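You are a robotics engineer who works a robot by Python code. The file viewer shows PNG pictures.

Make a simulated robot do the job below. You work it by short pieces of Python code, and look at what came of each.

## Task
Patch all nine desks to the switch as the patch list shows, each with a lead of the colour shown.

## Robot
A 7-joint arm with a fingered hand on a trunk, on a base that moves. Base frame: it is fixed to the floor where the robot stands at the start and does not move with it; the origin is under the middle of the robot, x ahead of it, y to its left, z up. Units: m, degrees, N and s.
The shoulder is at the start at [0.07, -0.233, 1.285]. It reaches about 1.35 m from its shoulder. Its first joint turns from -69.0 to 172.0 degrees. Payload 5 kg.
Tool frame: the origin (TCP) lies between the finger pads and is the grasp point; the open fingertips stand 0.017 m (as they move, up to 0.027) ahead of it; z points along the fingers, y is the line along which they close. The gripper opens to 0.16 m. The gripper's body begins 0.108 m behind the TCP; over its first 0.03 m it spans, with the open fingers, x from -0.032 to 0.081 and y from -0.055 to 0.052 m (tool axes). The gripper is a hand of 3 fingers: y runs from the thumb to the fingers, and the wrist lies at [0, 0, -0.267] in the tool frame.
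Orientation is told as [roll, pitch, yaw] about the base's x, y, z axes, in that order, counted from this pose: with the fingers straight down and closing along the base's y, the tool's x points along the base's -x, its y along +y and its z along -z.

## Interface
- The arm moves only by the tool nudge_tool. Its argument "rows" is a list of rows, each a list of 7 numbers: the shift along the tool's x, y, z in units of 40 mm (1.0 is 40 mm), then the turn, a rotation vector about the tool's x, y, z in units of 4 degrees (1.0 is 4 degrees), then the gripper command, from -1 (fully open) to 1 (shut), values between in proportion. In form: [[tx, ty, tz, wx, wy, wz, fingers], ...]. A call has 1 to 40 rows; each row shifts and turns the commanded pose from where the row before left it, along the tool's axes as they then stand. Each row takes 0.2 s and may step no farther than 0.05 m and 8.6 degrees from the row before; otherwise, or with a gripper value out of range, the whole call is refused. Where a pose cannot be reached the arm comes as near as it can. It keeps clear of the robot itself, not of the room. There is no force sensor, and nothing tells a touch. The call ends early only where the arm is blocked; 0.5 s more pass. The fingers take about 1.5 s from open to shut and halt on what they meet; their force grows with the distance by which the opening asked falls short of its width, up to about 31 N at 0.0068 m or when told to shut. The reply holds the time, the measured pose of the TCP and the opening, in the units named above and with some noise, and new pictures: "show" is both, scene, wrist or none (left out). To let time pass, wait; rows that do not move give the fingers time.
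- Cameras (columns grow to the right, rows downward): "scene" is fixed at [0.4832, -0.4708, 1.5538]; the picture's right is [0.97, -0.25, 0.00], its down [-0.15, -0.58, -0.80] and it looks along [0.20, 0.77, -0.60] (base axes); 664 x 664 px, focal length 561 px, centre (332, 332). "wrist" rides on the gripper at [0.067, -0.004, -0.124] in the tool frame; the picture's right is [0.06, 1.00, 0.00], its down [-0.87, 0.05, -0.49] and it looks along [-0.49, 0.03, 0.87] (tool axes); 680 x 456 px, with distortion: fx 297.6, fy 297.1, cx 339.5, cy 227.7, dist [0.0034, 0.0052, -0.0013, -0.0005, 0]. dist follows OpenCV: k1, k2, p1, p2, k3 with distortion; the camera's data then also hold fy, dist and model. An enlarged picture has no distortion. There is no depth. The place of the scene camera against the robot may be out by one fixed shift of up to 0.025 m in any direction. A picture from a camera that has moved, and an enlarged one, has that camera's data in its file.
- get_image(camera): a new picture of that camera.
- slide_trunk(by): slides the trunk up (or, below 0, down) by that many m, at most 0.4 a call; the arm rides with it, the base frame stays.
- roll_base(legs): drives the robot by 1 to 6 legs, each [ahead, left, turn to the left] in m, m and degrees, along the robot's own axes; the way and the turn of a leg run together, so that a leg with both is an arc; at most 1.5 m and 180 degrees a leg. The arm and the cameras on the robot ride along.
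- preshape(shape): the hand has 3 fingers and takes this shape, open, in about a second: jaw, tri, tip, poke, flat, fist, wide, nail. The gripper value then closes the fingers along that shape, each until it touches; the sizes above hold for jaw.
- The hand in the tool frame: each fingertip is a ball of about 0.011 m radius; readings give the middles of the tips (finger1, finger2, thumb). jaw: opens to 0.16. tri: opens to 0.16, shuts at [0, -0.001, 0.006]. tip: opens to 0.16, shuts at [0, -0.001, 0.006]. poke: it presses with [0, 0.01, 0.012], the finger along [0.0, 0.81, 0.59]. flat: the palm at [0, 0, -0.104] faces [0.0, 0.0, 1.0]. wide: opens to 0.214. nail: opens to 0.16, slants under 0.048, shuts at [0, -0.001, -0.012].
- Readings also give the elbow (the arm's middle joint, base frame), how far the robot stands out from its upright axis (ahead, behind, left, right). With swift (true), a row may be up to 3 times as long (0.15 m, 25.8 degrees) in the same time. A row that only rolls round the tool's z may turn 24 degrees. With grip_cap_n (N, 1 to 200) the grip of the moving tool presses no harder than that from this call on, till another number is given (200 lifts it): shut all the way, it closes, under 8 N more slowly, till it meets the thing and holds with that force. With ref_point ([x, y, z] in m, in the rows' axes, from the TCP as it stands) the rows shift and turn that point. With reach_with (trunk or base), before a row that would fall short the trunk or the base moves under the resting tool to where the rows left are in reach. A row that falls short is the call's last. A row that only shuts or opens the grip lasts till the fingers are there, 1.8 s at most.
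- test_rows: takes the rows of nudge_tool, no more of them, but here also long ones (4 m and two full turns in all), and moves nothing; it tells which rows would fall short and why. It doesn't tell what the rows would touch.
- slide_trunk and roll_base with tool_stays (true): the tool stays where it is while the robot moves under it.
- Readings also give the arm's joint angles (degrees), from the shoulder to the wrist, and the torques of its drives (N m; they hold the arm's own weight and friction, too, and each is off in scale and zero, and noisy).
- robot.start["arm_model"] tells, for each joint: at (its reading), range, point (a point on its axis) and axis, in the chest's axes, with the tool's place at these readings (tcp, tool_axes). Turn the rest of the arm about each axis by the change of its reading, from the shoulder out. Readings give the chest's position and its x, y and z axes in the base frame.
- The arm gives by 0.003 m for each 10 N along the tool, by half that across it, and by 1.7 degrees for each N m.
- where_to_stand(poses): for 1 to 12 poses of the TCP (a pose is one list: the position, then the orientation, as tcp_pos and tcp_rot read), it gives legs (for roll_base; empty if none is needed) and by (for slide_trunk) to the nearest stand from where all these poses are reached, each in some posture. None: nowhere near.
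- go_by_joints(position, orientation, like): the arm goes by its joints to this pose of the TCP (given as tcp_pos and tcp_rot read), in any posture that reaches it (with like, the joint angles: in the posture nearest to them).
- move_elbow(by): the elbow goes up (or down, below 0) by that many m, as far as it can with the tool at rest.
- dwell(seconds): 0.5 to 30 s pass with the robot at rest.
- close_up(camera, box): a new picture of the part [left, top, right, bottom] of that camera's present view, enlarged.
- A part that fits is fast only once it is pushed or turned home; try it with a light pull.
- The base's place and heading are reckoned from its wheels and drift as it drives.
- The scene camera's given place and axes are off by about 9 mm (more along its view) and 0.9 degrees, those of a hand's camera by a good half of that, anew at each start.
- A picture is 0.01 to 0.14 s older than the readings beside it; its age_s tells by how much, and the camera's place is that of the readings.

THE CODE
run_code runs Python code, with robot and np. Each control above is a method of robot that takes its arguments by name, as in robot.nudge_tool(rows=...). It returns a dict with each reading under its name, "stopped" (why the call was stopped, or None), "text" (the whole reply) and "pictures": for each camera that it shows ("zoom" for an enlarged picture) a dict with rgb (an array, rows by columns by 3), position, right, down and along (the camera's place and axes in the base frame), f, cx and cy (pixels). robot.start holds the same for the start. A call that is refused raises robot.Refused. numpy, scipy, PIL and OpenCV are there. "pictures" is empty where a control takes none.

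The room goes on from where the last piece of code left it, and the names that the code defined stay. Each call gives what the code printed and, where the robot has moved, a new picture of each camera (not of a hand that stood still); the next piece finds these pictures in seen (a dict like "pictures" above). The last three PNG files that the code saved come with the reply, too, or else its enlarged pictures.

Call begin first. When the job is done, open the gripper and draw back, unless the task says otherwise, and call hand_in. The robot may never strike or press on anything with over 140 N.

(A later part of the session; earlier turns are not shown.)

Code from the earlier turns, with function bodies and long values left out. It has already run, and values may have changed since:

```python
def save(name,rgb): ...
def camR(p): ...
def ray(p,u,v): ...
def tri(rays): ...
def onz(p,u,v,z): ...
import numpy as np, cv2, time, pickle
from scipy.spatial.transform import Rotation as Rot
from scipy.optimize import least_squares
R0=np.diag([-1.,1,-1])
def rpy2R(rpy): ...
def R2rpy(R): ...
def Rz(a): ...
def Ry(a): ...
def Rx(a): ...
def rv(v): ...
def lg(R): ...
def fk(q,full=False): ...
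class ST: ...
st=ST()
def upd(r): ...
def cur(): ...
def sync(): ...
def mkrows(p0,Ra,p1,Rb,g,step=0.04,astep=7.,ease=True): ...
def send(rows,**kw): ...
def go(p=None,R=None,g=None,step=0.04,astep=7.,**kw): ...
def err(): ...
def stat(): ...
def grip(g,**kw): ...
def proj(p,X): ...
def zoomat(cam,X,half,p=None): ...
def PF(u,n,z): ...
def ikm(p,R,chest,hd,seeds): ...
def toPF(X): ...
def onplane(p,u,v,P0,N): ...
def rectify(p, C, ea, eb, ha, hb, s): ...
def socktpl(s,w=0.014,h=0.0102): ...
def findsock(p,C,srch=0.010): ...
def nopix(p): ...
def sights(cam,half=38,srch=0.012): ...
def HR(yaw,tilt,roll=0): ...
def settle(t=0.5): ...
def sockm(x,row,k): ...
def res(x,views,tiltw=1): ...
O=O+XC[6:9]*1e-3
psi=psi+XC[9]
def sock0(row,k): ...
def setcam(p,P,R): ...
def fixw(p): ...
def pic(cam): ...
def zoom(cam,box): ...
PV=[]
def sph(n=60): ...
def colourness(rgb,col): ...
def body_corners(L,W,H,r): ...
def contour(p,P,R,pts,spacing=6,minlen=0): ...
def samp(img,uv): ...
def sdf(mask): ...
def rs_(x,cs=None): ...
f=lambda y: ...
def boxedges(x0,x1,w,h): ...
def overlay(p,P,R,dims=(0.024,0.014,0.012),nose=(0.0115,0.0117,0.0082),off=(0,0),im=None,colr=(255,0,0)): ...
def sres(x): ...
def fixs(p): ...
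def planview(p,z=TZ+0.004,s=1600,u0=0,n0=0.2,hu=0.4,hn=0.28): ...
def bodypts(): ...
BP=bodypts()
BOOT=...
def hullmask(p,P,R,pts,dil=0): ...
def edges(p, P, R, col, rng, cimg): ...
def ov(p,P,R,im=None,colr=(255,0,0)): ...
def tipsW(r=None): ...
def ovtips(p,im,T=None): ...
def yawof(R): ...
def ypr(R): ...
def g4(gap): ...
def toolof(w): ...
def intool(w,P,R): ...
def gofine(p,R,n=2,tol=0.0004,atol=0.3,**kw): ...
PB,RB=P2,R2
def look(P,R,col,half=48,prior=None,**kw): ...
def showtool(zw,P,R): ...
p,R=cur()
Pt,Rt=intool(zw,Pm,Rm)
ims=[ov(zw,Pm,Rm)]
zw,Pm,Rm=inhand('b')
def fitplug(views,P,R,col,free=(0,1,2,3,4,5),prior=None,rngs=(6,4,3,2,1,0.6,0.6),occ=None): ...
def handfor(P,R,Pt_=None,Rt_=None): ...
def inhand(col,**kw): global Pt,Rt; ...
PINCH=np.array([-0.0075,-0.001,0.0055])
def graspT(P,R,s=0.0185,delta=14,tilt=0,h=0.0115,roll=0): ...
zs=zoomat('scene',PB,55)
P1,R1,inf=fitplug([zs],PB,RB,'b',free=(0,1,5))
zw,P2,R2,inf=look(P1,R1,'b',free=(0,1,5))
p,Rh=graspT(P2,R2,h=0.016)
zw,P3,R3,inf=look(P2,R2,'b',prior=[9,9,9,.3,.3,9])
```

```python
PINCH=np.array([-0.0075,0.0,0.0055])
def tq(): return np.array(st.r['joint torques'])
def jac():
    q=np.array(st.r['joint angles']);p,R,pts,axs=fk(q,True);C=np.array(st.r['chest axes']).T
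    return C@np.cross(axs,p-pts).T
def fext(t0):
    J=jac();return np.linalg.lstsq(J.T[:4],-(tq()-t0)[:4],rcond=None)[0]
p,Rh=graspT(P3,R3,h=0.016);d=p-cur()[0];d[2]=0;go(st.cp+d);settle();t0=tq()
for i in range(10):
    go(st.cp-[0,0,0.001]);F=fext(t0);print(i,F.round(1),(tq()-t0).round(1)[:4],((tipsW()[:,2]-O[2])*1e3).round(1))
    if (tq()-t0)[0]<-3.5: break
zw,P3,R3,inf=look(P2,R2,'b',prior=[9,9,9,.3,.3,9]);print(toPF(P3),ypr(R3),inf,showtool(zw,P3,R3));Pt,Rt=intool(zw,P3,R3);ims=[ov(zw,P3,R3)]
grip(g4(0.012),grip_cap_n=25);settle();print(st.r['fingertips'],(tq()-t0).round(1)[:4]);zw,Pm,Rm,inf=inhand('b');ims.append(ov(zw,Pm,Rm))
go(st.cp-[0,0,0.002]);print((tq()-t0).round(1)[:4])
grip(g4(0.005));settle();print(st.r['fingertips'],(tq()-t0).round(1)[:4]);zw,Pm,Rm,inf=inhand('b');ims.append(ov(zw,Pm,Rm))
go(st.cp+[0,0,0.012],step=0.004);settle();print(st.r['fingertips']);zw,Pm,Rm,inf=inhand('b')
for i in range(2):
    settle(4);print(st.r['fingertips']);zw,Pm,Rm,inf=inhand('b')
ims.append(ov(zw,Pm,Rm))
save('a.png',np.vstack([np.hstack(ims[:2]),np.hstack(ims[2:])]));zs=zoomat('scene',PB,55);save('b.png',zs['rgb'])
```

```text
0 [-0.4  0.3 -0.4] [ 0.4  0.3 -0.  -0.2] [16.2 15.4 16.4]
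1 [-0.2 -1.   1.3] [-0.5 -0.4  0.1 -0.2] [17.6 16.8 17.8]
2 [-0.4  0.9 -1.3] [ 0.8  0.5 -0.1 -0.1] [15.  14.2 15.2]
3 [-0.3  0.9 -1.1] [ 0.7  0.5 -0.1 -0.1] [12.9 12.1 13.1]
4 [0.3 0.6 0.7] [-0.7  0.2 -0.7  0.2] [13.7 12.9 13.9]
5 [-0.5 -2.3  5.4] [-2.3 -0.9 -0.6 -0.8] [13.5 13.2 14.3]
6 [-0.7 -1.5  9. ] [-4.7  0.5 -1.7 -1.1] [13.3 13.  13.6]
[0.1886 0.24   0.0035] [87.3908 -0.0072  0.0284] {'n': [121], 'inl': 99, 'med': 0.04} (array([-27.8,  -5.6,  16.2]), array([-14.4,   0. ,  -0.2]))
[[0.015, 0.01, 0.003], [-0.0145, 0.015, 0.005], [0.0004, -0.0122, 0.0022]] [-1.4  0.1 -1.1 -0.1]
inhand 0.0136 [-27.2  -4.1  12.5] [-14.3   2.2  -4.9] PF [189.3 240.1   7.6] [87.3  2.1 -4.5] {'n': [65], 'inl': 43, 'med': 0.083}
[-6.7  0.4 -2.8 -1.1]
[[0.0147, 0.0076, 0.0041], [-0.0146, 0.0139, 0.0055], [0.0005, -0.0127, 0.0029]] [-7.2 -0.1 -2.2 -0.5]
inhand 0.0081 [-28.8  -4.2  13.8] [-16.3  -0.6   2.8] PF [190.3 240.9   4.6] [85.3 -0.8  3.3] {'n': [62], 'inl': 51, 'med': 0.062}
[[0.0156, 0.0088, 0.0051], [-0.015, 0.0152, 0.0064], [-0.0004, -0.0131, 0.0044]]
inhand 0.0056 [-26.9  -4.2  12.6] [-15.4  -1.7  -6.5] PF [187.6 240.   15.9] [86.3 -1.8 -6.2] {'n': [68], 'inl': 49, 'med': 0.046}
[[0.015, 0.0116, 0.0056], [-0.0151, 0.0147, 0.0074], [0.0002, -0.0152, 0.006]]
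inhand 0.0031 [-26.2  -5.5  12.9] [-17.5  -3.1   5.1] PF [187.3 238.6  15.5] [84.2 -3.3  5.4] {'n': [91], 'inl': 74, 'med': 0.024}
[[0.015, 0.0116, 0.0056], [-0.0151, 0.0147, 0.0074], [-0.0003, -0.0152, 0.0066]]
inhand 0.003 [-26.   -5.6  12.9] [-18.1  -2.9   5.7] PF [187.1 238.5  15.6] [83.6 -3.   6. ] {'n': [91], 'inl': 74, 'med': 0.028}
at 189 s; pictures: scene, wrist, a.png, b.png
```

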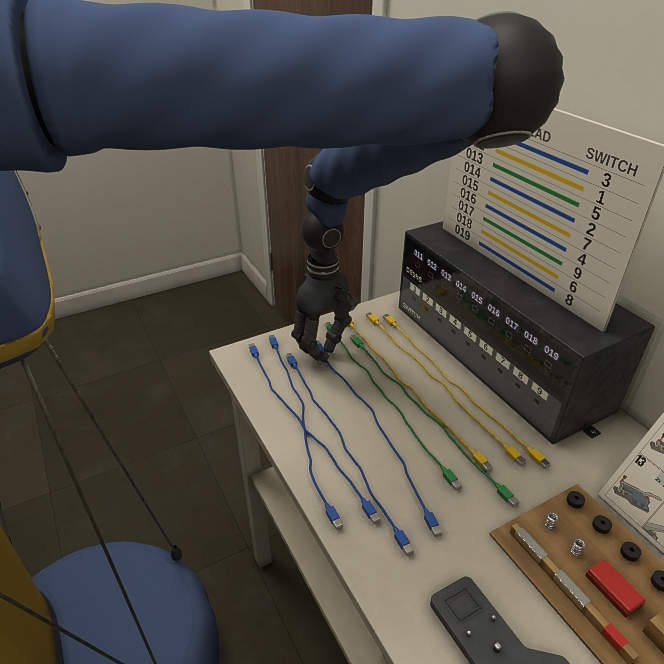

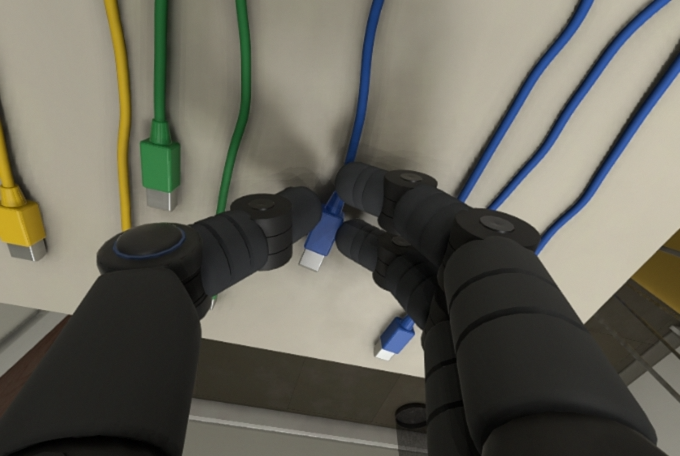

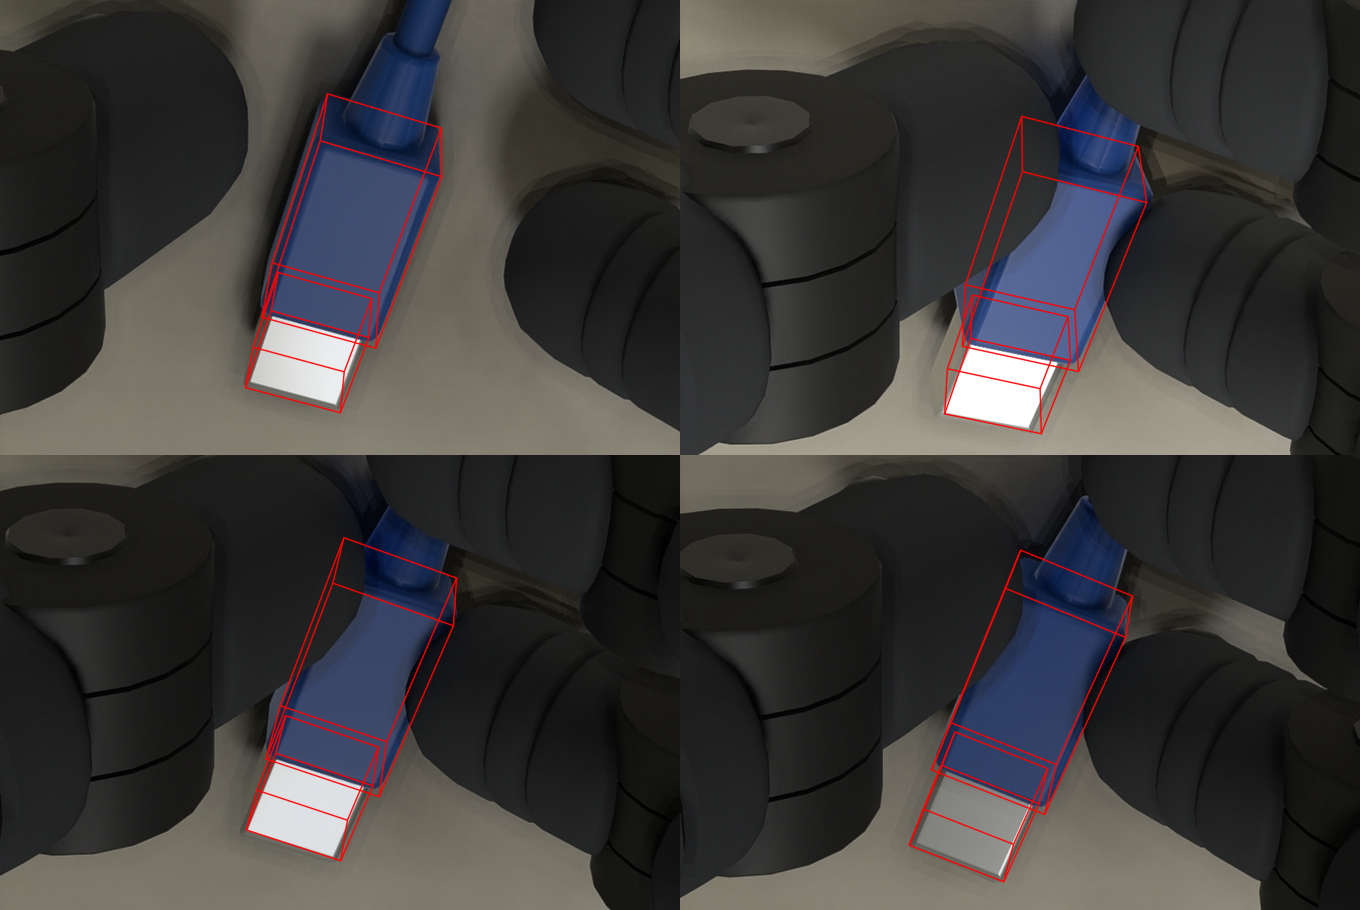

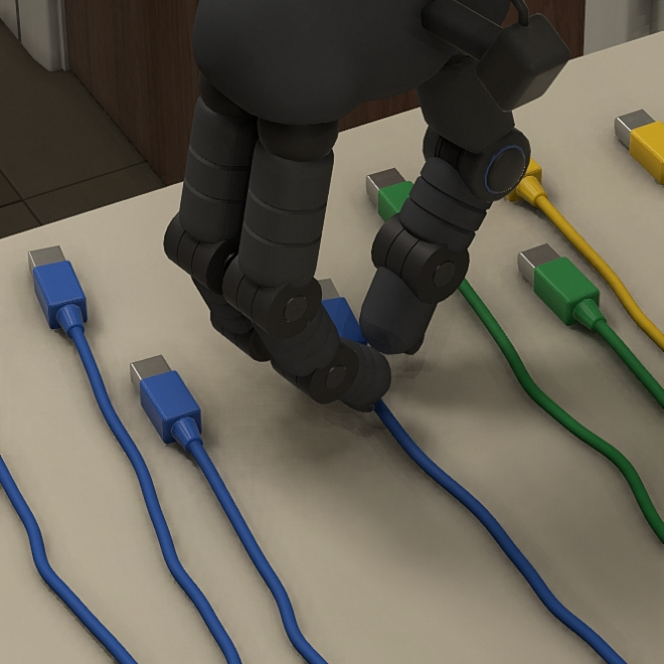

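```python
ims=[]
for cap in (10,20):
    grip(1,grip_cap_n=cap);settle();print(st.r['fingertips']);zw,Pm,Rm,inf=inhand('b');ims.append(ov(zw,Pm,Rm))
    settle(5);print(st.r['fingertips']);zw,Pm,Rm,inf=inhand('b');ims.append(ov(zw,Pm,Rm))
save('a.png',np.vstack([np.hstack(ims[:2]),np.hstack(ims[2:])]));print(st.r['text'])
```

```text
[[0.0154, 0.0063, 0.0046], [-0.0155, 0.0081, 0.0053], [-0.0003, -0.0078, 0.0024]]
inhand 0.0009 [-24.5  -7.3  16.6] [-15.2   3.1  -4.4] PF [186.  236.6  12.1] [86.5  2.9 -4.1] {'n': [37], 'inl': 27, 'med': 0.087}
[[0.0154, 0.0063, 0.0046], [-0.0155, 0.0081, 0.0053], [-0.0003, -0.0078, 0.0024]]
inhand 0.0009 [-24.5  -7.3  16.6] [-15.4   3.1  -4.5] PF [186.  236.5  12. ] [86.3  2.9 -4.2] {'n': [37], 'inl': 30, 'med': 0.085}
[[0.0151, 0.0035, 0.0025], [-0.0153, 0.0094, 0.0045], [0.0005, -0.0073, 0.0028]]
inhand 0.0009 [-24.9  -7.3  17.2] [-18.2   0.2  -0.7] PF [186.4 236.7  11.9] [83.5  0.1 -0.4] {'n': [24], 'inl': 11, 'med': 0.142}
[[0.0151, 0.0035, 0.0025], [-0.0153, 0.0094, 0.0045], [0.0005, -0.0073, 0.0028]]
inhand 0.0009 [-25.4  -6.3  17.5] [-14.6   1.3  -3.4] PF [186.6 237.7  11.6] [87.1  1.2 -3.1] {'n': [25], 'inl': 12, 'med': 0.142}
time: 201.5
tcp_pos: [0.6779, 0.4008, 0.8273]
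tcp_rot: [0.2, -0.2, 116.7]
finger_gap: 0.0009
shape: jaw
fingertips: [[0.0151, 0.0035, 0.0025], [-0.0153, 0.0094, 0.0045], [0.0005, -0.0073, 0.0028]]
joint angles: [89.3, 16.2, -122.9, 107.2, -58.4, -10.0, -14.0]
joint torques: [73.49, 0.25, 14.52, 2.68, -0.04, 0.02, 0.06]
elbow: [0.7714, 0.0569, 1.4146]
trunk travel left (down, up): [-0.834, 0.106]
robot x, y, heading: [0.085, 0.2494, 14.3]
stands out: [0.697, 0.28, 0.28, 0.451]
chest position: [0.0901, 0.2487, 1.4434]
chest axes: [[0.9692, 0.2464, -0.0047], [-0.2464, 0.9692, 0.0024], [0.0051, -0.0011, 1.0]]
at 201 s; pictures: scene, wrist, a.png
```

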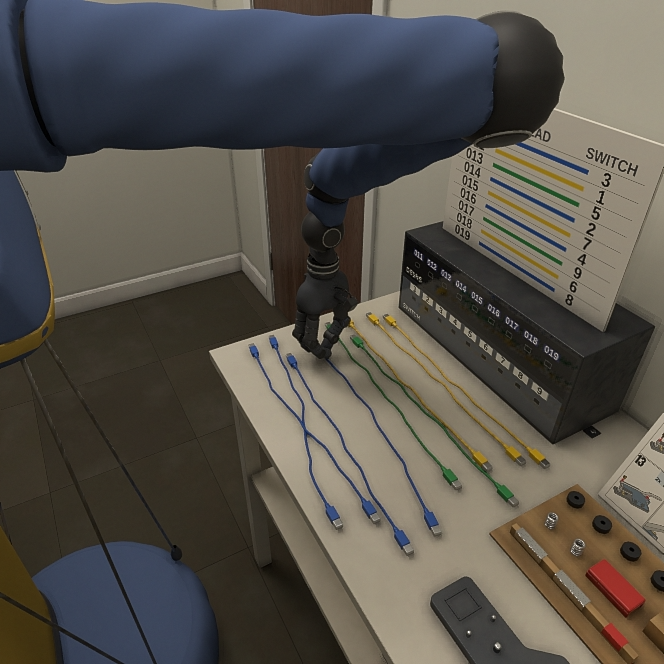

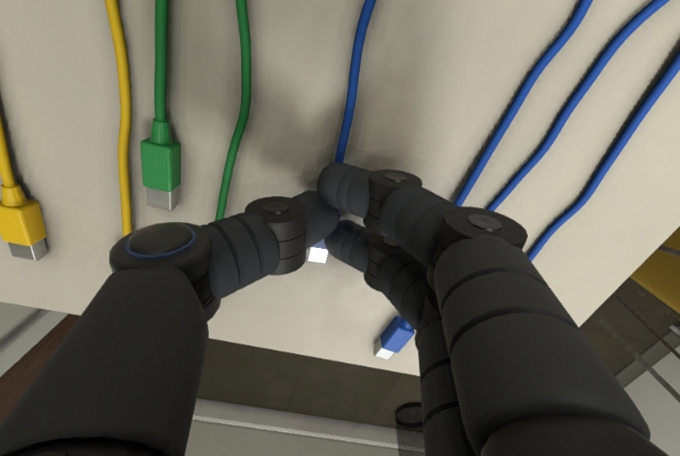

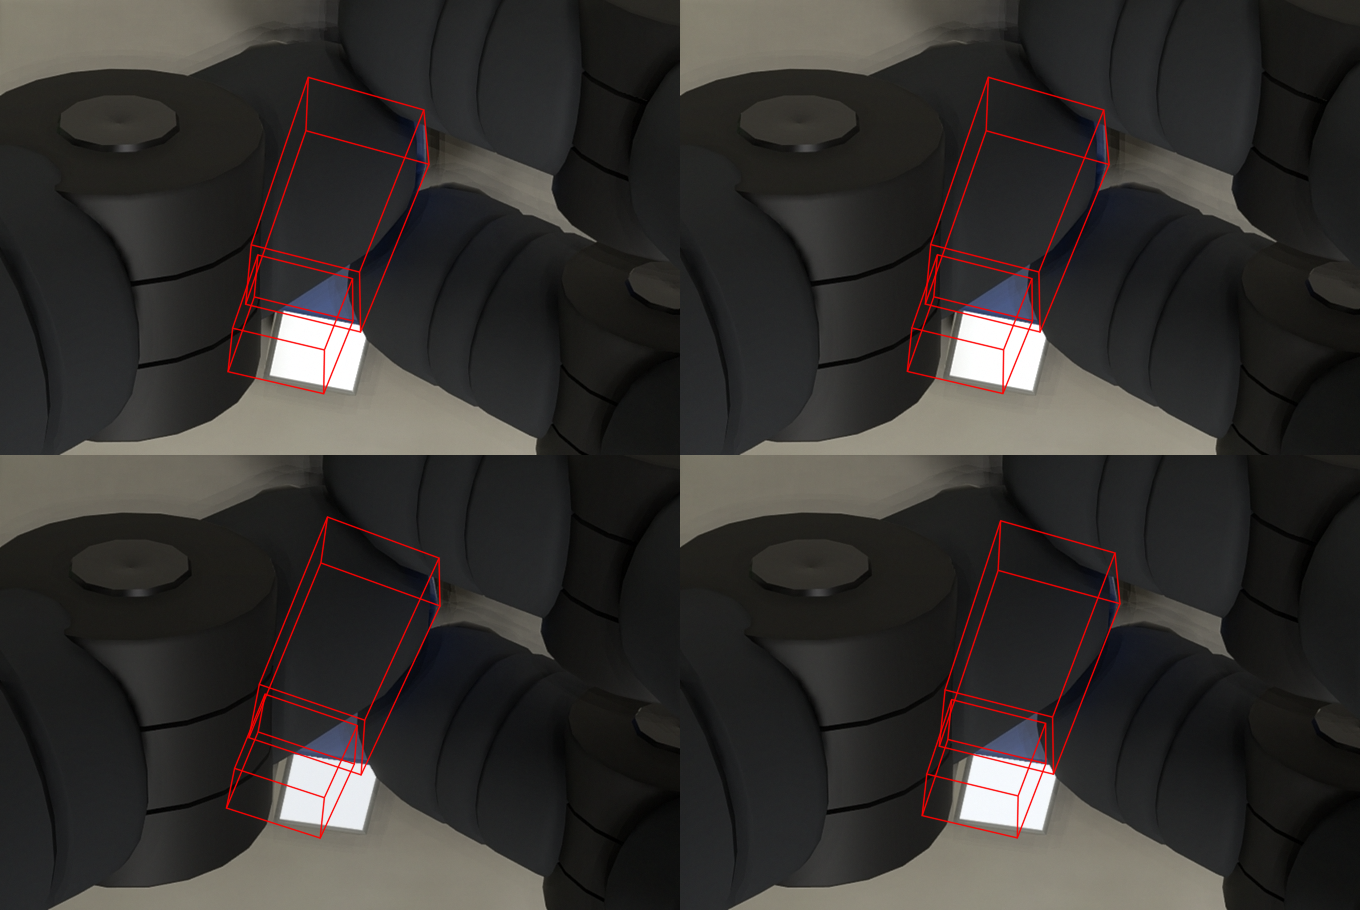

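```python
go(st.cp+[0,0,0.04],step=0.02)
go(PF(-0.1,0.28,0.18),HR(60,-38));stat()
upd(robot.preshape(shape='nail'));ims=[]
for gp in [0.06,0.046,0.035,0.024,0.014,0.008,0.0]:
    grip(g4(gp),grip_cap_n=5);r=settle();print(' ',gp,r['finger_gap'],r['fingertips'])
    if gp!=0.06: ims.append(zoomat('scene',st.cp+st.cR@[0,0,-0.02],50)['rgb'][120:560])
grip(g4(0.024))
save('a.png',np.vstack([np.hstack(ims[0:2]),np.hstack(ims[2:4]),np.hstack(ims[4:6])]))
```

```text
t 204.6 pos [0.7045, 0.137, 0.9816] rot [0.1, 38.1, 75.0] gap 0.0007 err [-0.2 -0.3  1.7] [-0.08  0.1  -0.14] q [108.8, 14.1, -140.1, 112.2, -76.6, 19.3, 23.3] chest [0.0894, 0.2487, 1.437]
  0.06 0.0607 [[0.0152, 0.0396, -0.0029], [-0.0154, 0.0398, -0.0022], [0.0005, -0.0427, -0.0041]]
  0.046 0.0473 [[0.0147, 0.0325, -0.012], [-0.0154, 0.0329, -0.0119], [-0.0002, -0.0349, -0.0129]]
  0.035 0.0346 [[0.0157, 0.0279, -0.0108], [-0.015, 0.0288, -0.0109], [0.0, -0.03, -0.0129]]
  0.024 0.0242 [[0.0145, 0.0234, -0.0105], [-0.0157, 0.0226, -0.0115], [0.0, -0.024, -0.0124]]
  0.014 0.0139 [[0.0156, 0.018, -0.012], [-0.0156, 0.0171, -0.0114], [-0.0001, -0.019, -0.0132]]
  0.008 0.0085 [[0.0153, 0.0155, -0.0119], [-0.0154, 0.0157, -0.0122], [0.0003, -0.0167, -0.0137]]
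  0.0 0.0 [[0.0149, 0.0058, -0.012], [-0.0145, 0.0057, -0.0131], [0.0004, -0.0086, -0.0142]]
at 220 s; pictures: scene, wrist, a.png
```

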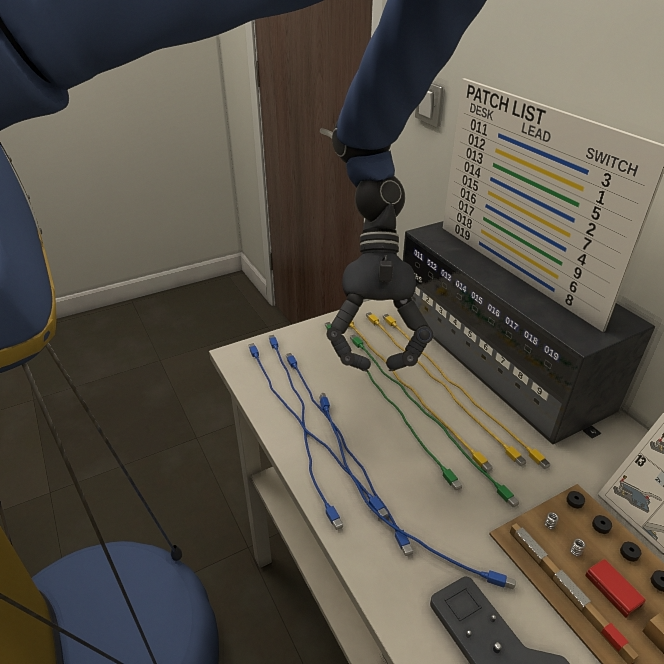

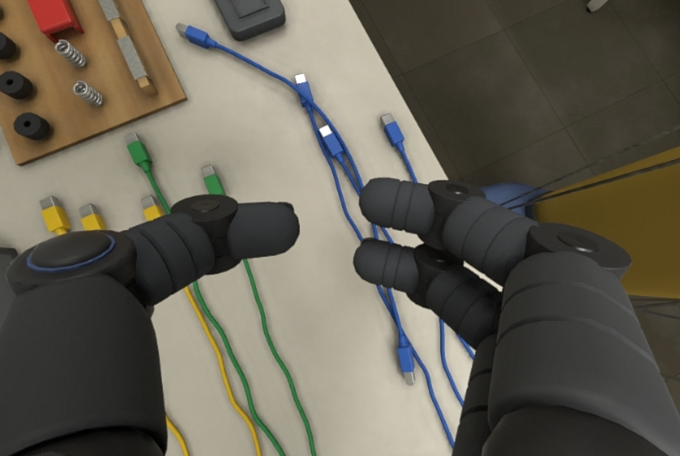

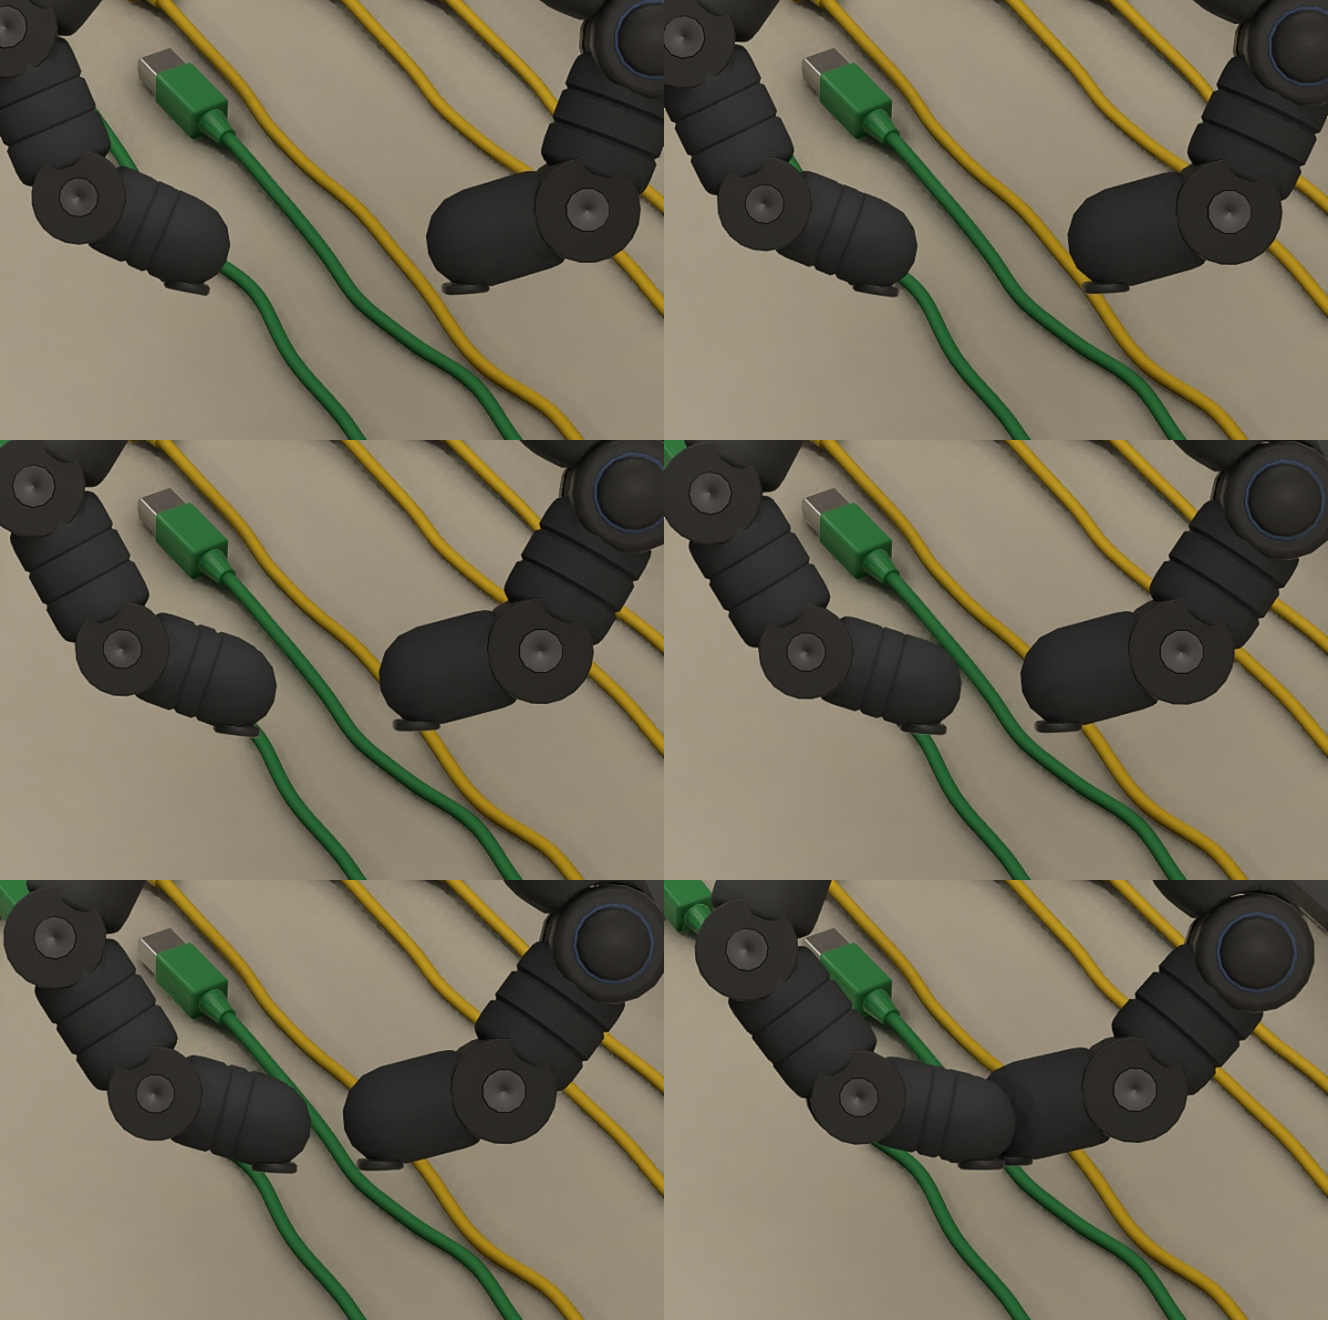

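```python
def plan(name='a.png',u0=-0.05):
    z=zoom('scene',[200,220,660,660]);save(name,planview(z,u0=u0));return z
go(PF(-0.02,0.25,0.28),HR(0,0));plan()
save('b.png',zoom('scene',[300,380,540,620])['rgb'])
```

```text
at 223 s; pictures: scene, wrist, a.png, b.png
```

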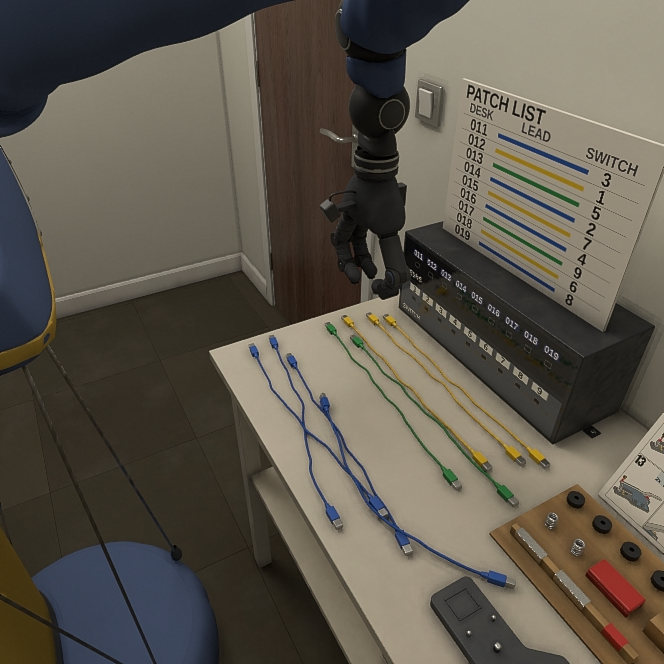

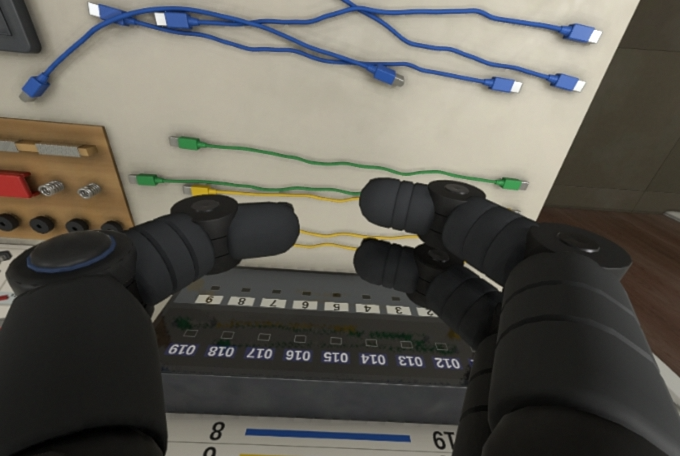

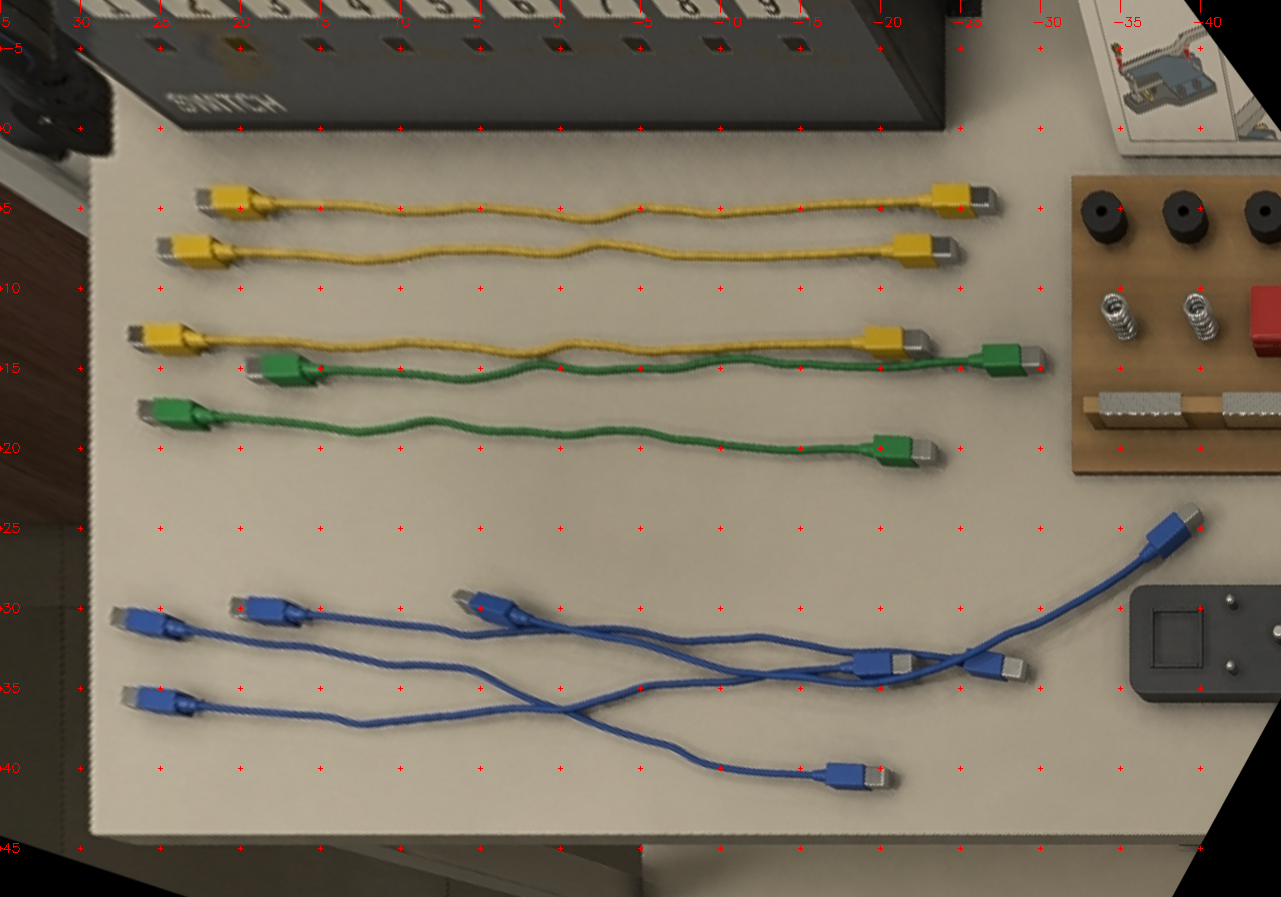

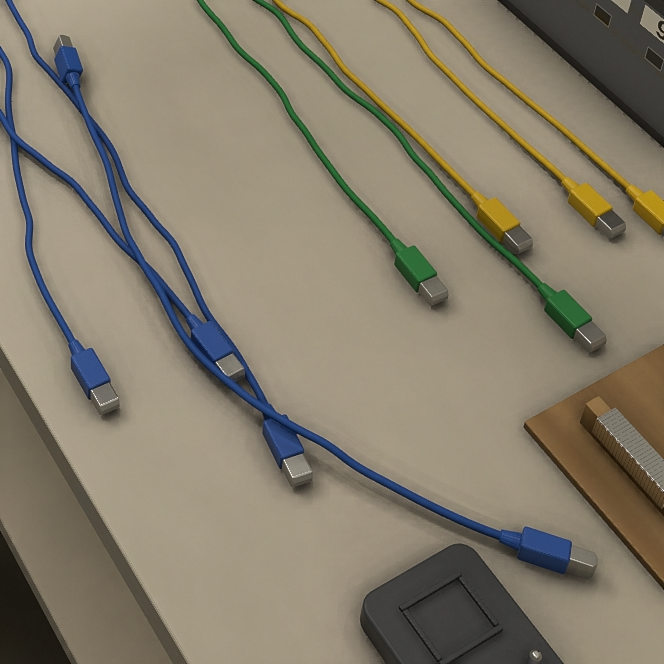

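```python
def findflat(views,u,n,yaw,col,verbose=True):
    out=[]
    for roll,z in((0,0.0058),(90,0.00675)):
        P,R,inf=fitplug(views,PF(u,n,z),Rz(psi+yaw)@Rx(roll),col,free=(0,1,5));out.append((P,R,inf))
        if verbose: print(' roll',roll,(toPF(P)*1e3).round(1),round(yawof(R),1),inf)
    return out
PINCHN=np.array([-0.0075,0.0,-0.0125])
def graspN(P,R,s=0.0185,delta=14,tilt=0,h=0.02,roll=0,pin=None):
    y=yawof(R);Rh=Rz(psi+y)@Ry(-tilt)@Rx(roll)@Rz(delta)@R0;a=Rz(psi+y)[:,0]
    c=P-s*a;c[2]=O[2]+h
    return c-Rh@(PINCHN if pin is None else pin),Rh
zs=zoomat('scene',PF(0.05,0.297,0.006),55);F=findflat([zs],0.053,0.296,70,'b')
p,Rh=graspN(F[0][0],F[0][1],h=0.05);go(p+[0,0,0.05],Rh,g=g4(0.03));go(p,Rh,step=0.02);settle()
zw=zoomat('wrist',F[0][0]-0.01*F[0][1][:,0],45);u,n,_=toPF(F[0][0]);F=findflat([zw],u,n,yawof(F[0][1]),'b')
P,R,inf=fitplug([zw,zs],F[1][0],F[1][1],'b');print(toPF(P),ypr(R),inf)
P,R,inf=fitplug([zw,zs],F[0][0],F[0][1],'b');print(toPF(P),ypr(R),inf)
save('a.png',np.hstack([ov(zw,F[0][0],F[0][1]),ov(zw,F[1][0],F[1][1])]));save('b.png',zs['rgb'])
```

```text
roll 0 [ 48.5 298.    5.8] 73.2 {'n': [40], 'inl': 22, 'med': 0.126}
 roll 90 [ 48.1 297.3   6.8] 72.0 {'n': [36], 'inl': 12, 'med': 0.168}
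 roll 0 [ 47.6 300.6   5.8] 73.5 {'n': [87], 'inl': 48, 'med': 0.125}
 roll 90 [ 45.8 299.9   6.8] 71.1 {'n': [71], 'inl': 34, 'med': 0.144}
[0.0407 0.3018 0.0146] [74.1567 12.2875 83.294 ] {'n': [81, 26], 'inl': 75, 'med': 0.107}
[0.0431 0.3019 0.0129] [74.0959  1.6609  9.8693] {'n': [88, 53], 'inl': 110, 'med': 0.071}
at 228 s; pictures: scene, wrist, a.png, b.png
```

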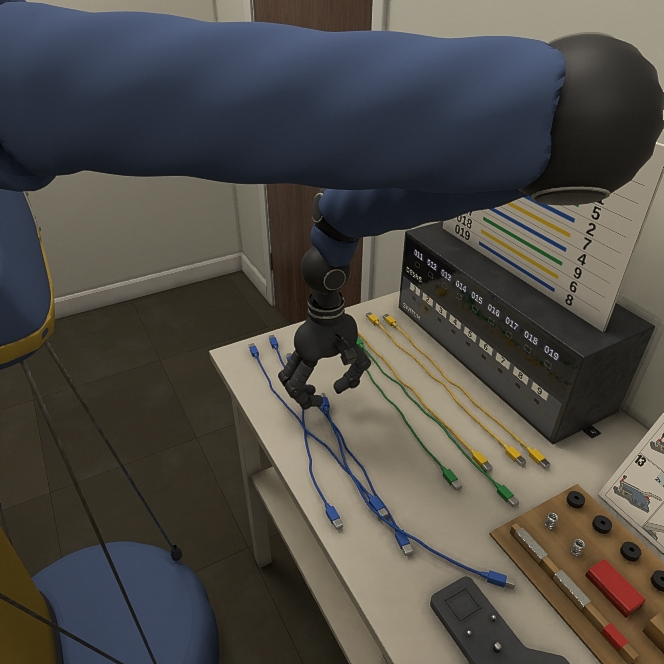

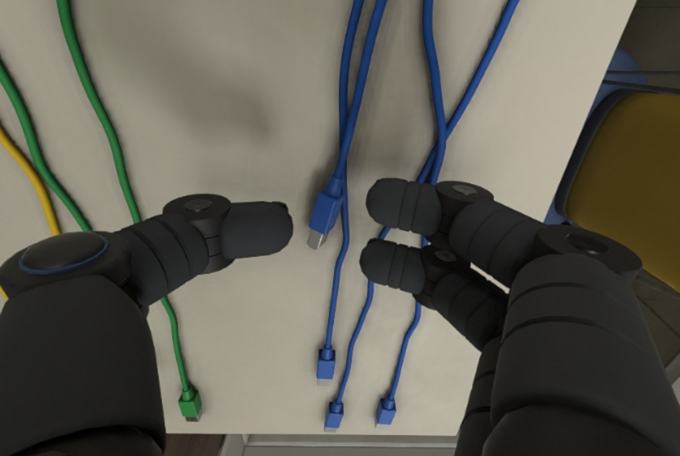

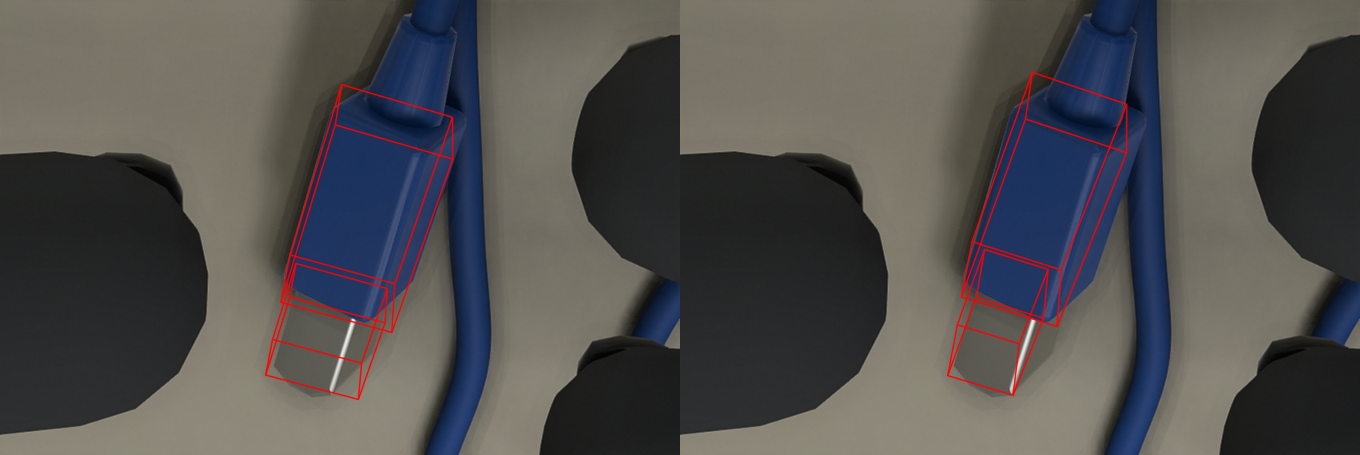

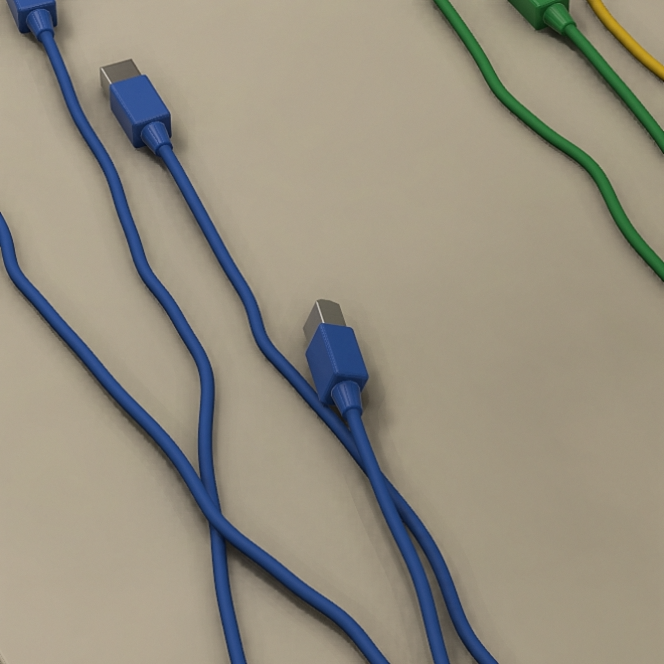

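```python
PL=dict(L=0.0236,W=0.0135,H=0.0116,r=0.0013,b0=0.0044,b1=0.0029,bl=0.010)
def setmodel():
    global BP,BOOT
    BP=bodypts();a=np.linspace(0,2*np.pi,24,endpoint=False)
    BOOT=np.r_[np.c_[np.full(24,-PL['L']),PL['b0']*np.cos(a),PL['b0']*np.sin(a)],np.c_[np.full(24,-PL['L']-PL['bl']),PL['b1']*np.cos(a),PL['b1']*np.sin(a)]]
def edges(p,P,R,col,rng,cimg):
    sc=p['f']/((P-p['position'])@p['along'])*1e-3
    if not 0.3<sc<40: return []
    res=[];rgb=p['rgb'].astype(np.float32)
    for pts,oth in((BP,BOOT),(BOOT,BP)):
        q,n=contour(p,P,R,pts,spacing=max(3,0.6*sc),minlen=1.5*sc if pts is BOOT else 0.8*sc)
        if len(q)==0: continue
        uv=proj(p,P+q@R.T);m=hullmask(p,P,R,oth,max(1,int(0.4*sc)))
        ok=(samp(m.astype(np.float32),uv)<0.5)&(uv>2).all(1)&(uv[:,0]<m.shape[1]-3)&(uv[:,1]<m.shape[0]-3)
        if pts is BOOT: ok&=(q[:,0]>-PL['L']-PL['bl']+0.0003)
        t=np.arange(-int(rng*sc)-2,int(rng*sc)+3,0.5);pr=samp(cimg,uv[:,None]+t[None,:,None]*n[:,None]);sub=[]
        for i in np.where(ok)[0]:
            c=np.where((pr[i,:-1]>=0.38)&(pr[i,1:]<0.38))[0]
            if len(c)==0: continue
            j=c[np.argmin(np.abs(t[c]))];tt=t[j]+0.5*(pr[i,j]-0.38)/(pr[i,j]-pr[i,j+1])
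            sub.append([q[i],n[i],uv[i]+tt*n[i],sc])
        if rng<1.5 and sub:
            E=np.array([s[2] for s in sub]);N=np.array([s[1] for s in sub]);t=np.arange(-3,3.01,0.25);g=E[:,None]+t[None,:,None]*N[:,None]
            C=np.stack([samp(rgb[...,k],g) for k in range(3)],-1);ci=C[:,:3].mean(1);co=C[:,-3:].mean(1);d=co-ci
            a=np.clip(((C-ci[:,None])*d[:,None]).sum(2)/((d*d).sum(1)[:,None]+1e-6),0,1);off=(0.5-a).sum(1)*0.25
            for s,o_ in zip(sub,off): s[2]=s[2]+s[1]*o_
        res+=[tuple(s) for s in sub]
    return res
setmodel()
CV=[(z,PF(0.1858,0.2371,0.0061),Rz(psi+84.8),'b') for z in PV]
def refit(CV):
    out=[];tot=[]
    for z,P,R,col in CV:
        P,R,inf=fitplug([z],P,R,col,prior=[50]*6);out.append((z,P,R,col));print((toPF(P)*1e3).round(1),ypr(R).round(1),inf)
    return out
CV=refit(CV)
def dimfit(CV,keys):
    base=dict(PL);E=[]
    for z,P,R,col in CV:
        e=edges(z,P,R,col,0.6,cv2.GaussianBlur(colourness(z['rgb'],col),(0,0),0.8));E.append([np.array(a) for a in zip(*e)])
    def warp(q,N,z,P,R,d):
        q=q.copy();boot=q[:,0]<-base['L']-1e-5;r0=base['r']
        core=np.clip(q,[-base['L']+r0,-base['W']/2+r0,-base['H']/2+r0],[-r0,base['W']/2-r0,base['H']/2-r0]);off=(q-core)/r0
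        c2=np.c_[-d['r']+(core[:,0]+r0)*(d['L']-2*d['r'])/(base['L']-2*r0),core[:,1]*(d['W']/2-d['r'])/(base['W']/2-r0),core[:,2]*(d['H']/2-d['r'])/(base['H']/2-r0)]+off*d['r']
        t=(-q[:,0]-base['L'])/base['bl'];k=(d['b0']*(1-t)+d['b1']*t)/(base['b0']*(1-t)+base['b1']*t)
        b2=np.c_[-d['L']-t*d['bl'],q[:,1]*k,q[:,2]*k]
        return np.where(boot[:,None],b2,c2)
    def f(x):
        d=dict(base);d.update({k:base[k]+v*1e-3 for k,v in zip(keys,x)});out=[]
        for i,((z,P,R,col),e) in enumerate(zip(CV,E)):
            y=x[len(keys)+6*i:][:6];Rn=rv(np.radians(y[3:]))@R;Pn=P+y[:3]*1e-3
            out.append(((proj(z,Pn+warp(e[0],e[1],z,P,R,d)@Rn.T)-e[2])*e[1]).sum(1)/e[3])
            out.append(lg(Rn@Rz(yawof(Rn)+psi).T)[:2]*57.3*0.1)
        return np.concatenate(out)
    o=least_squares(f,np.zeros(len(keys)+6*len(CV)),loss='cauchy',f_scale=0.05)
    for k,v in zip(keys,o.x): PL[k]=base[k]+v*1e-3
    setmodel();print({k:round(v*1e3,2) for k,v in PL.items()},np.median(np.abs(o.fun)))
for it in range(2):
    dimfit(CV,['L','H','r','b0','b1']);CV=refit(CV)
```

```text
[184.5 237.4  11.1] [84.5 -4.1 -0.7] {'n': [122], 'inl': 120, 'med': 0.013}
[184.7 236.9   7.4] [84.7 -0.3  0.8] {'n': [123], 'inl': 111, 'med': 0.029}
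[186.6 237.    6.9] [83.8  0.8 -2.7] {'n': [132], 'inl': 128, 'med': 0.012}
[185.5 235.3   7.2] [84.3 -1.  -2.9] {'n': [118], 'inl': 118, 'med': 0.049}
{'L': np.float64(23.61), 'W': 13.5, 'H': np.float64(12.11), 'r': np.float64(1.56), 'b0': np.float64(4.42), 'b1': np.float64(3.05), 'bl': 10.0} 0.01518667383774527
[184.6 237.4  12. ] [84.4 -7.8 -0.8] {'n': [117], 'inl': 116, 'med': 0.011}
[184.1 237.    7.7] [85.1  2.2  1.2] {'n': [117], 'inl': 111, 'med': 0.028}
[186.7 236.5   6.3] [84.   0.6 -3.2] {'n': [128], 'inl': 127, 'med': 0.009}
[185.6 235.2   6.1] [84.4 -3.1 -2.2] {'n': [113], 'inl': 113, 'med': 0.046}
{'L': np.float64(23.65), 'W': 13.5, 'H': np.float64(12.1), 'r': np.float64(1.52), 'b0': np.float64(4.42), 'b1': np.float64(3.06), 'bl': 10.0} 0.014618124848435813
[184.9 237.4  11.2] [84.4 -4.6 -0.8] {'n': [117], 'inl': 116, 'med': 0.013}
[184.1 237.    7.6] [85.1  3.2  1.3] {'n': [118], 'inl': 113, 'med': 0.029}
[186.7 236.3   6. ] [84.   0.7 -3.1] {'n': [130], 'inl': 130, 'med': 0.01}
[185.6 235.2   5.9] [84.4 -2.9 -2.1] {'n': [115], 'inl': 115, 'med': 0.045}
at 228 s; pictures: none, as the robot has not moved
```

```python
ZF=0.006
def findflat(views,u,n,yaw,col,verbose=True,rolls=((0,0.006),(90,0.00675))):
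    out=[]
    for roll,z in rolls:
        P,R,inf=fitplug(views,PF(u,n,z),Rz(psi+yaw)@Rx(roll),col,free=(0,1,5));out.append((P,R,inf))
        if verbose: print(' roll',roll,(toPF(P)*1e3).round(1),round(yawof(R),1),inf)
    return out
go(st.cp+[0,0,0.03])
zs=zoomat('scene',PF(0.24,0.178,0.006),55);P1,R1,_=findflat([zs],0.249,0.177,85,'g')[0]
p,Rh=graspN(P1,R1,h=0.05);go(p,Rh,g=g4(0.026));p,Rh=graspN(P1,R1,h=0.028);go(p,Rh,step=0.01);settle()
zw,P2,R2,inf=look(P1,R1,'g',prior=[9,9,9,.3,.3,9]);print(toPF(P2),ypr(R2),inf,showtool(zw,P2,R2))
p,Rh=graspN(P2,R2,h=0.019);go(st.cp+(p-cur()[0]),Rh,step=0.005);settle();t0=tq();stat()
zw,P3,R3,inf=look(P2,R2,'g',prior=[9,9,9,.3,.3,9]);print(toPF(P3),ypr(R3),inf,showtool(zw,P3,R3),((tipsW()[:,2]-O[2])*1e3).round(1))
Pt,Rt=intool(zw,P3,R3)
save('a.png',ovtips(zw,ov(zw,P3,R3)));zs=zoomat('scene',P1,55);save('b.png',ovtips(zs,ov(zs,P1,R1)))
```

```text
roll 0 [249. 177.   6.] 85.0 {'n': [0], 'inl': 0, 'med': 9}
 roll 90 [249.  177.    6.8] 85.0 {'n': [0], 'inl': 0, 'med': 9}
[0.2456 0.1811 0.005 ] [86.9758 -0.0069  0.0284] {'n': [118], 'inl': 97, 'med': 0.045} (array([-23.9,  -3.2,  13.4]), array([-12. ,   0.1,  -0. ]))
t 233.8 pos [0.7192, 0.4725, 0.8063] rot [0.1, -0.1, 116.1] gap 0.0269 err [ 0.3 -0.6  1. ] [0.05 0.13 0.05] q [86.7, 10.4, -120.6, 95.5, -59.2, -6.2, -17.4] chest [0.0897, 0.2497, 1.4417]
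[0.2427 0.1796 0.0073] [87.2167 -0.0006  0.001 ] {'n': [117], 'inl': 105, 'med': 0.042} (array([-23.9,  -5.2,   0.1]), array([-13.9,   0.3,  -0.1])) [17.1 18.5 19.2]
at 234 s; pictures: scene, wrist, a.png, b.png
```

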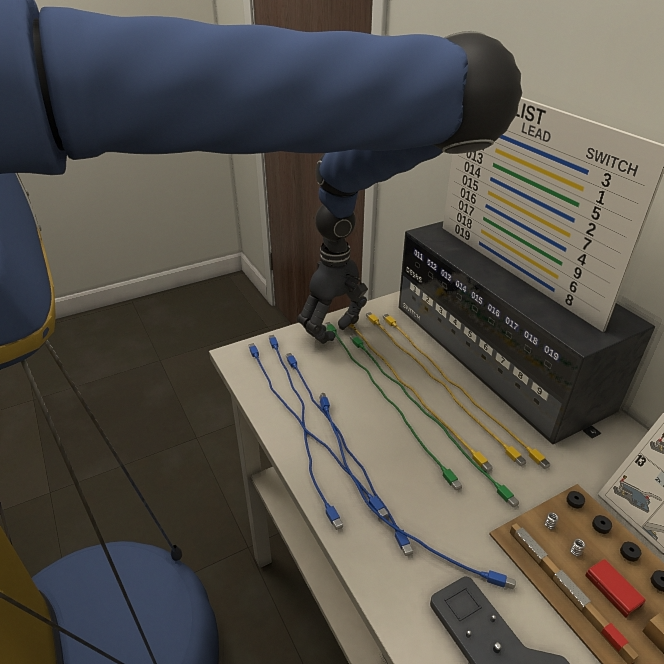

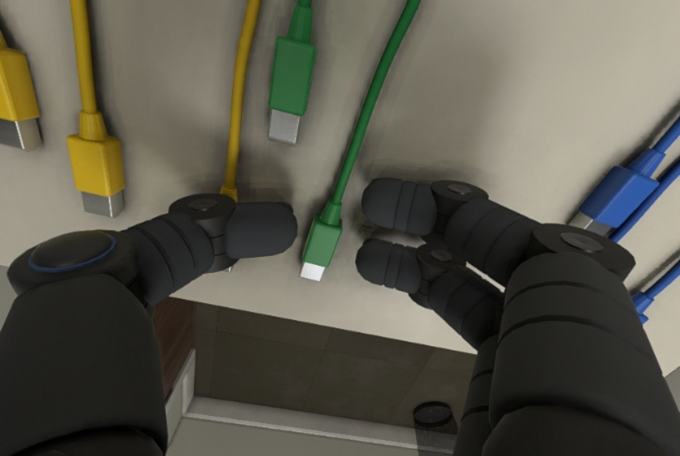

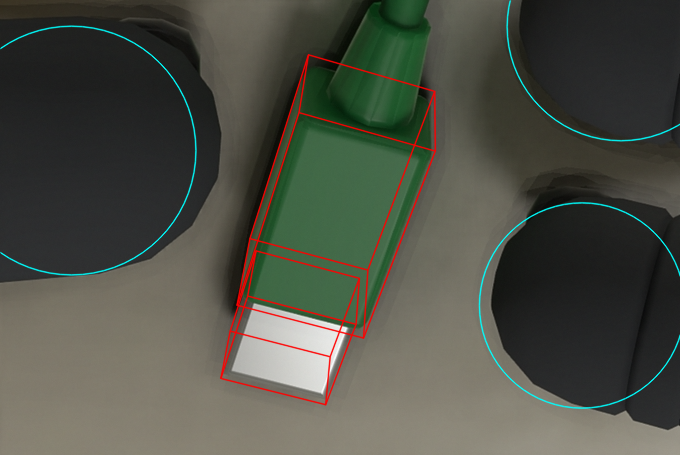

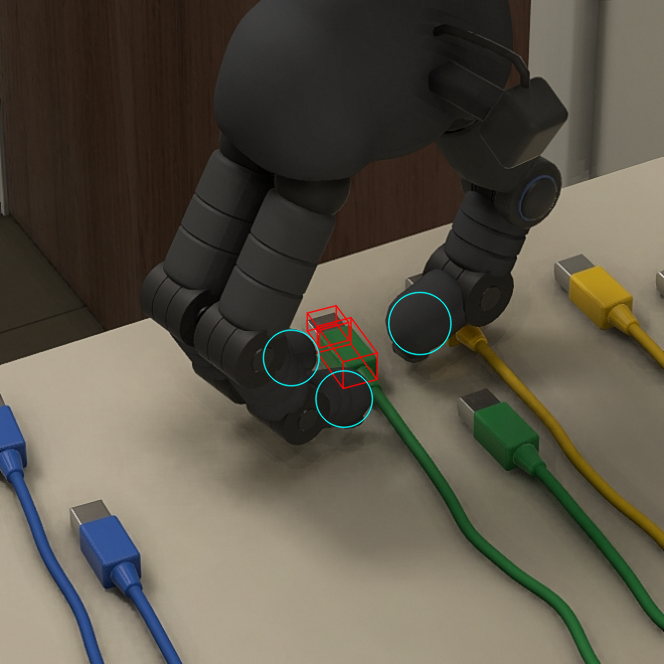

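```python
ims=[]
grip(1,grip_cap_n=5);settle(1.5);print(st.r['fingertips'],(tq()-t0).round(1)[:4]);zw,Pm,Rm,inf=inhand('g');ims.append(zw['rgb'])
go(st.cp+[0,0,0.012],step=0.004);settle();print(st.r['fingertips']);zw,Pm,Rm,inf=inhand('g');ims.append(zw['rgb'])
settle(5);print(st.r['fingertips']);zw,Pm,Rm,inf=inhand('g');ims.append(zw['rgb']);ims.append(ov(zw,Pm,Rm))
save('a.png',np.vstack([np.hstack(ims[:2]),np.hstack(ims[2:])]));zs=zoomat('scene',P1,55);save('b.png',zs['rgb'])
```

```text
[[0.0157, 0.0077, -0.0117], [-0.015, 0.0112, -0.011], [0.0003, -0.0176, -0.0137]] [ 0.  -0.5 -0.2 -0.3]
inhand 0.0025 [-23.2  -5.5  -0.6] [-14.4   0.6  -1.5] PF [243.4 180.5   8. ] [86.6  0.5 -1.2] {'n': [55], 'inl': 40, 'med': 0.038}
[[0.016, 0.007, -0.0131], [-0.015, 0.0112, -0.011], [0.0, -0.0157, -0.0129]]
inhand 0.0022 [-24.   -5.1   0.9] [-14.1   1.4  -2.5] PF [244.5 180.8  19.5] [86.9  1.2 -2.2] {'n': [50], 'inl': 38, 'med': 0.016}
[[0.016, 0.007, -0.0131], [-0.015, 0.0112, -0.011], [0.0006, -0.016, -0.0116]]
inhand 0.0016 [-23.8  -5.5   1. ] [-14.    1.8   0.1] PF [244.4 180.3  19.4] [87.   1.5  0.5] {'n': [54], 'inl': 43, 'med': 0.037}
at 244 s; pictures: scene, wrist, a.png, b.png
```

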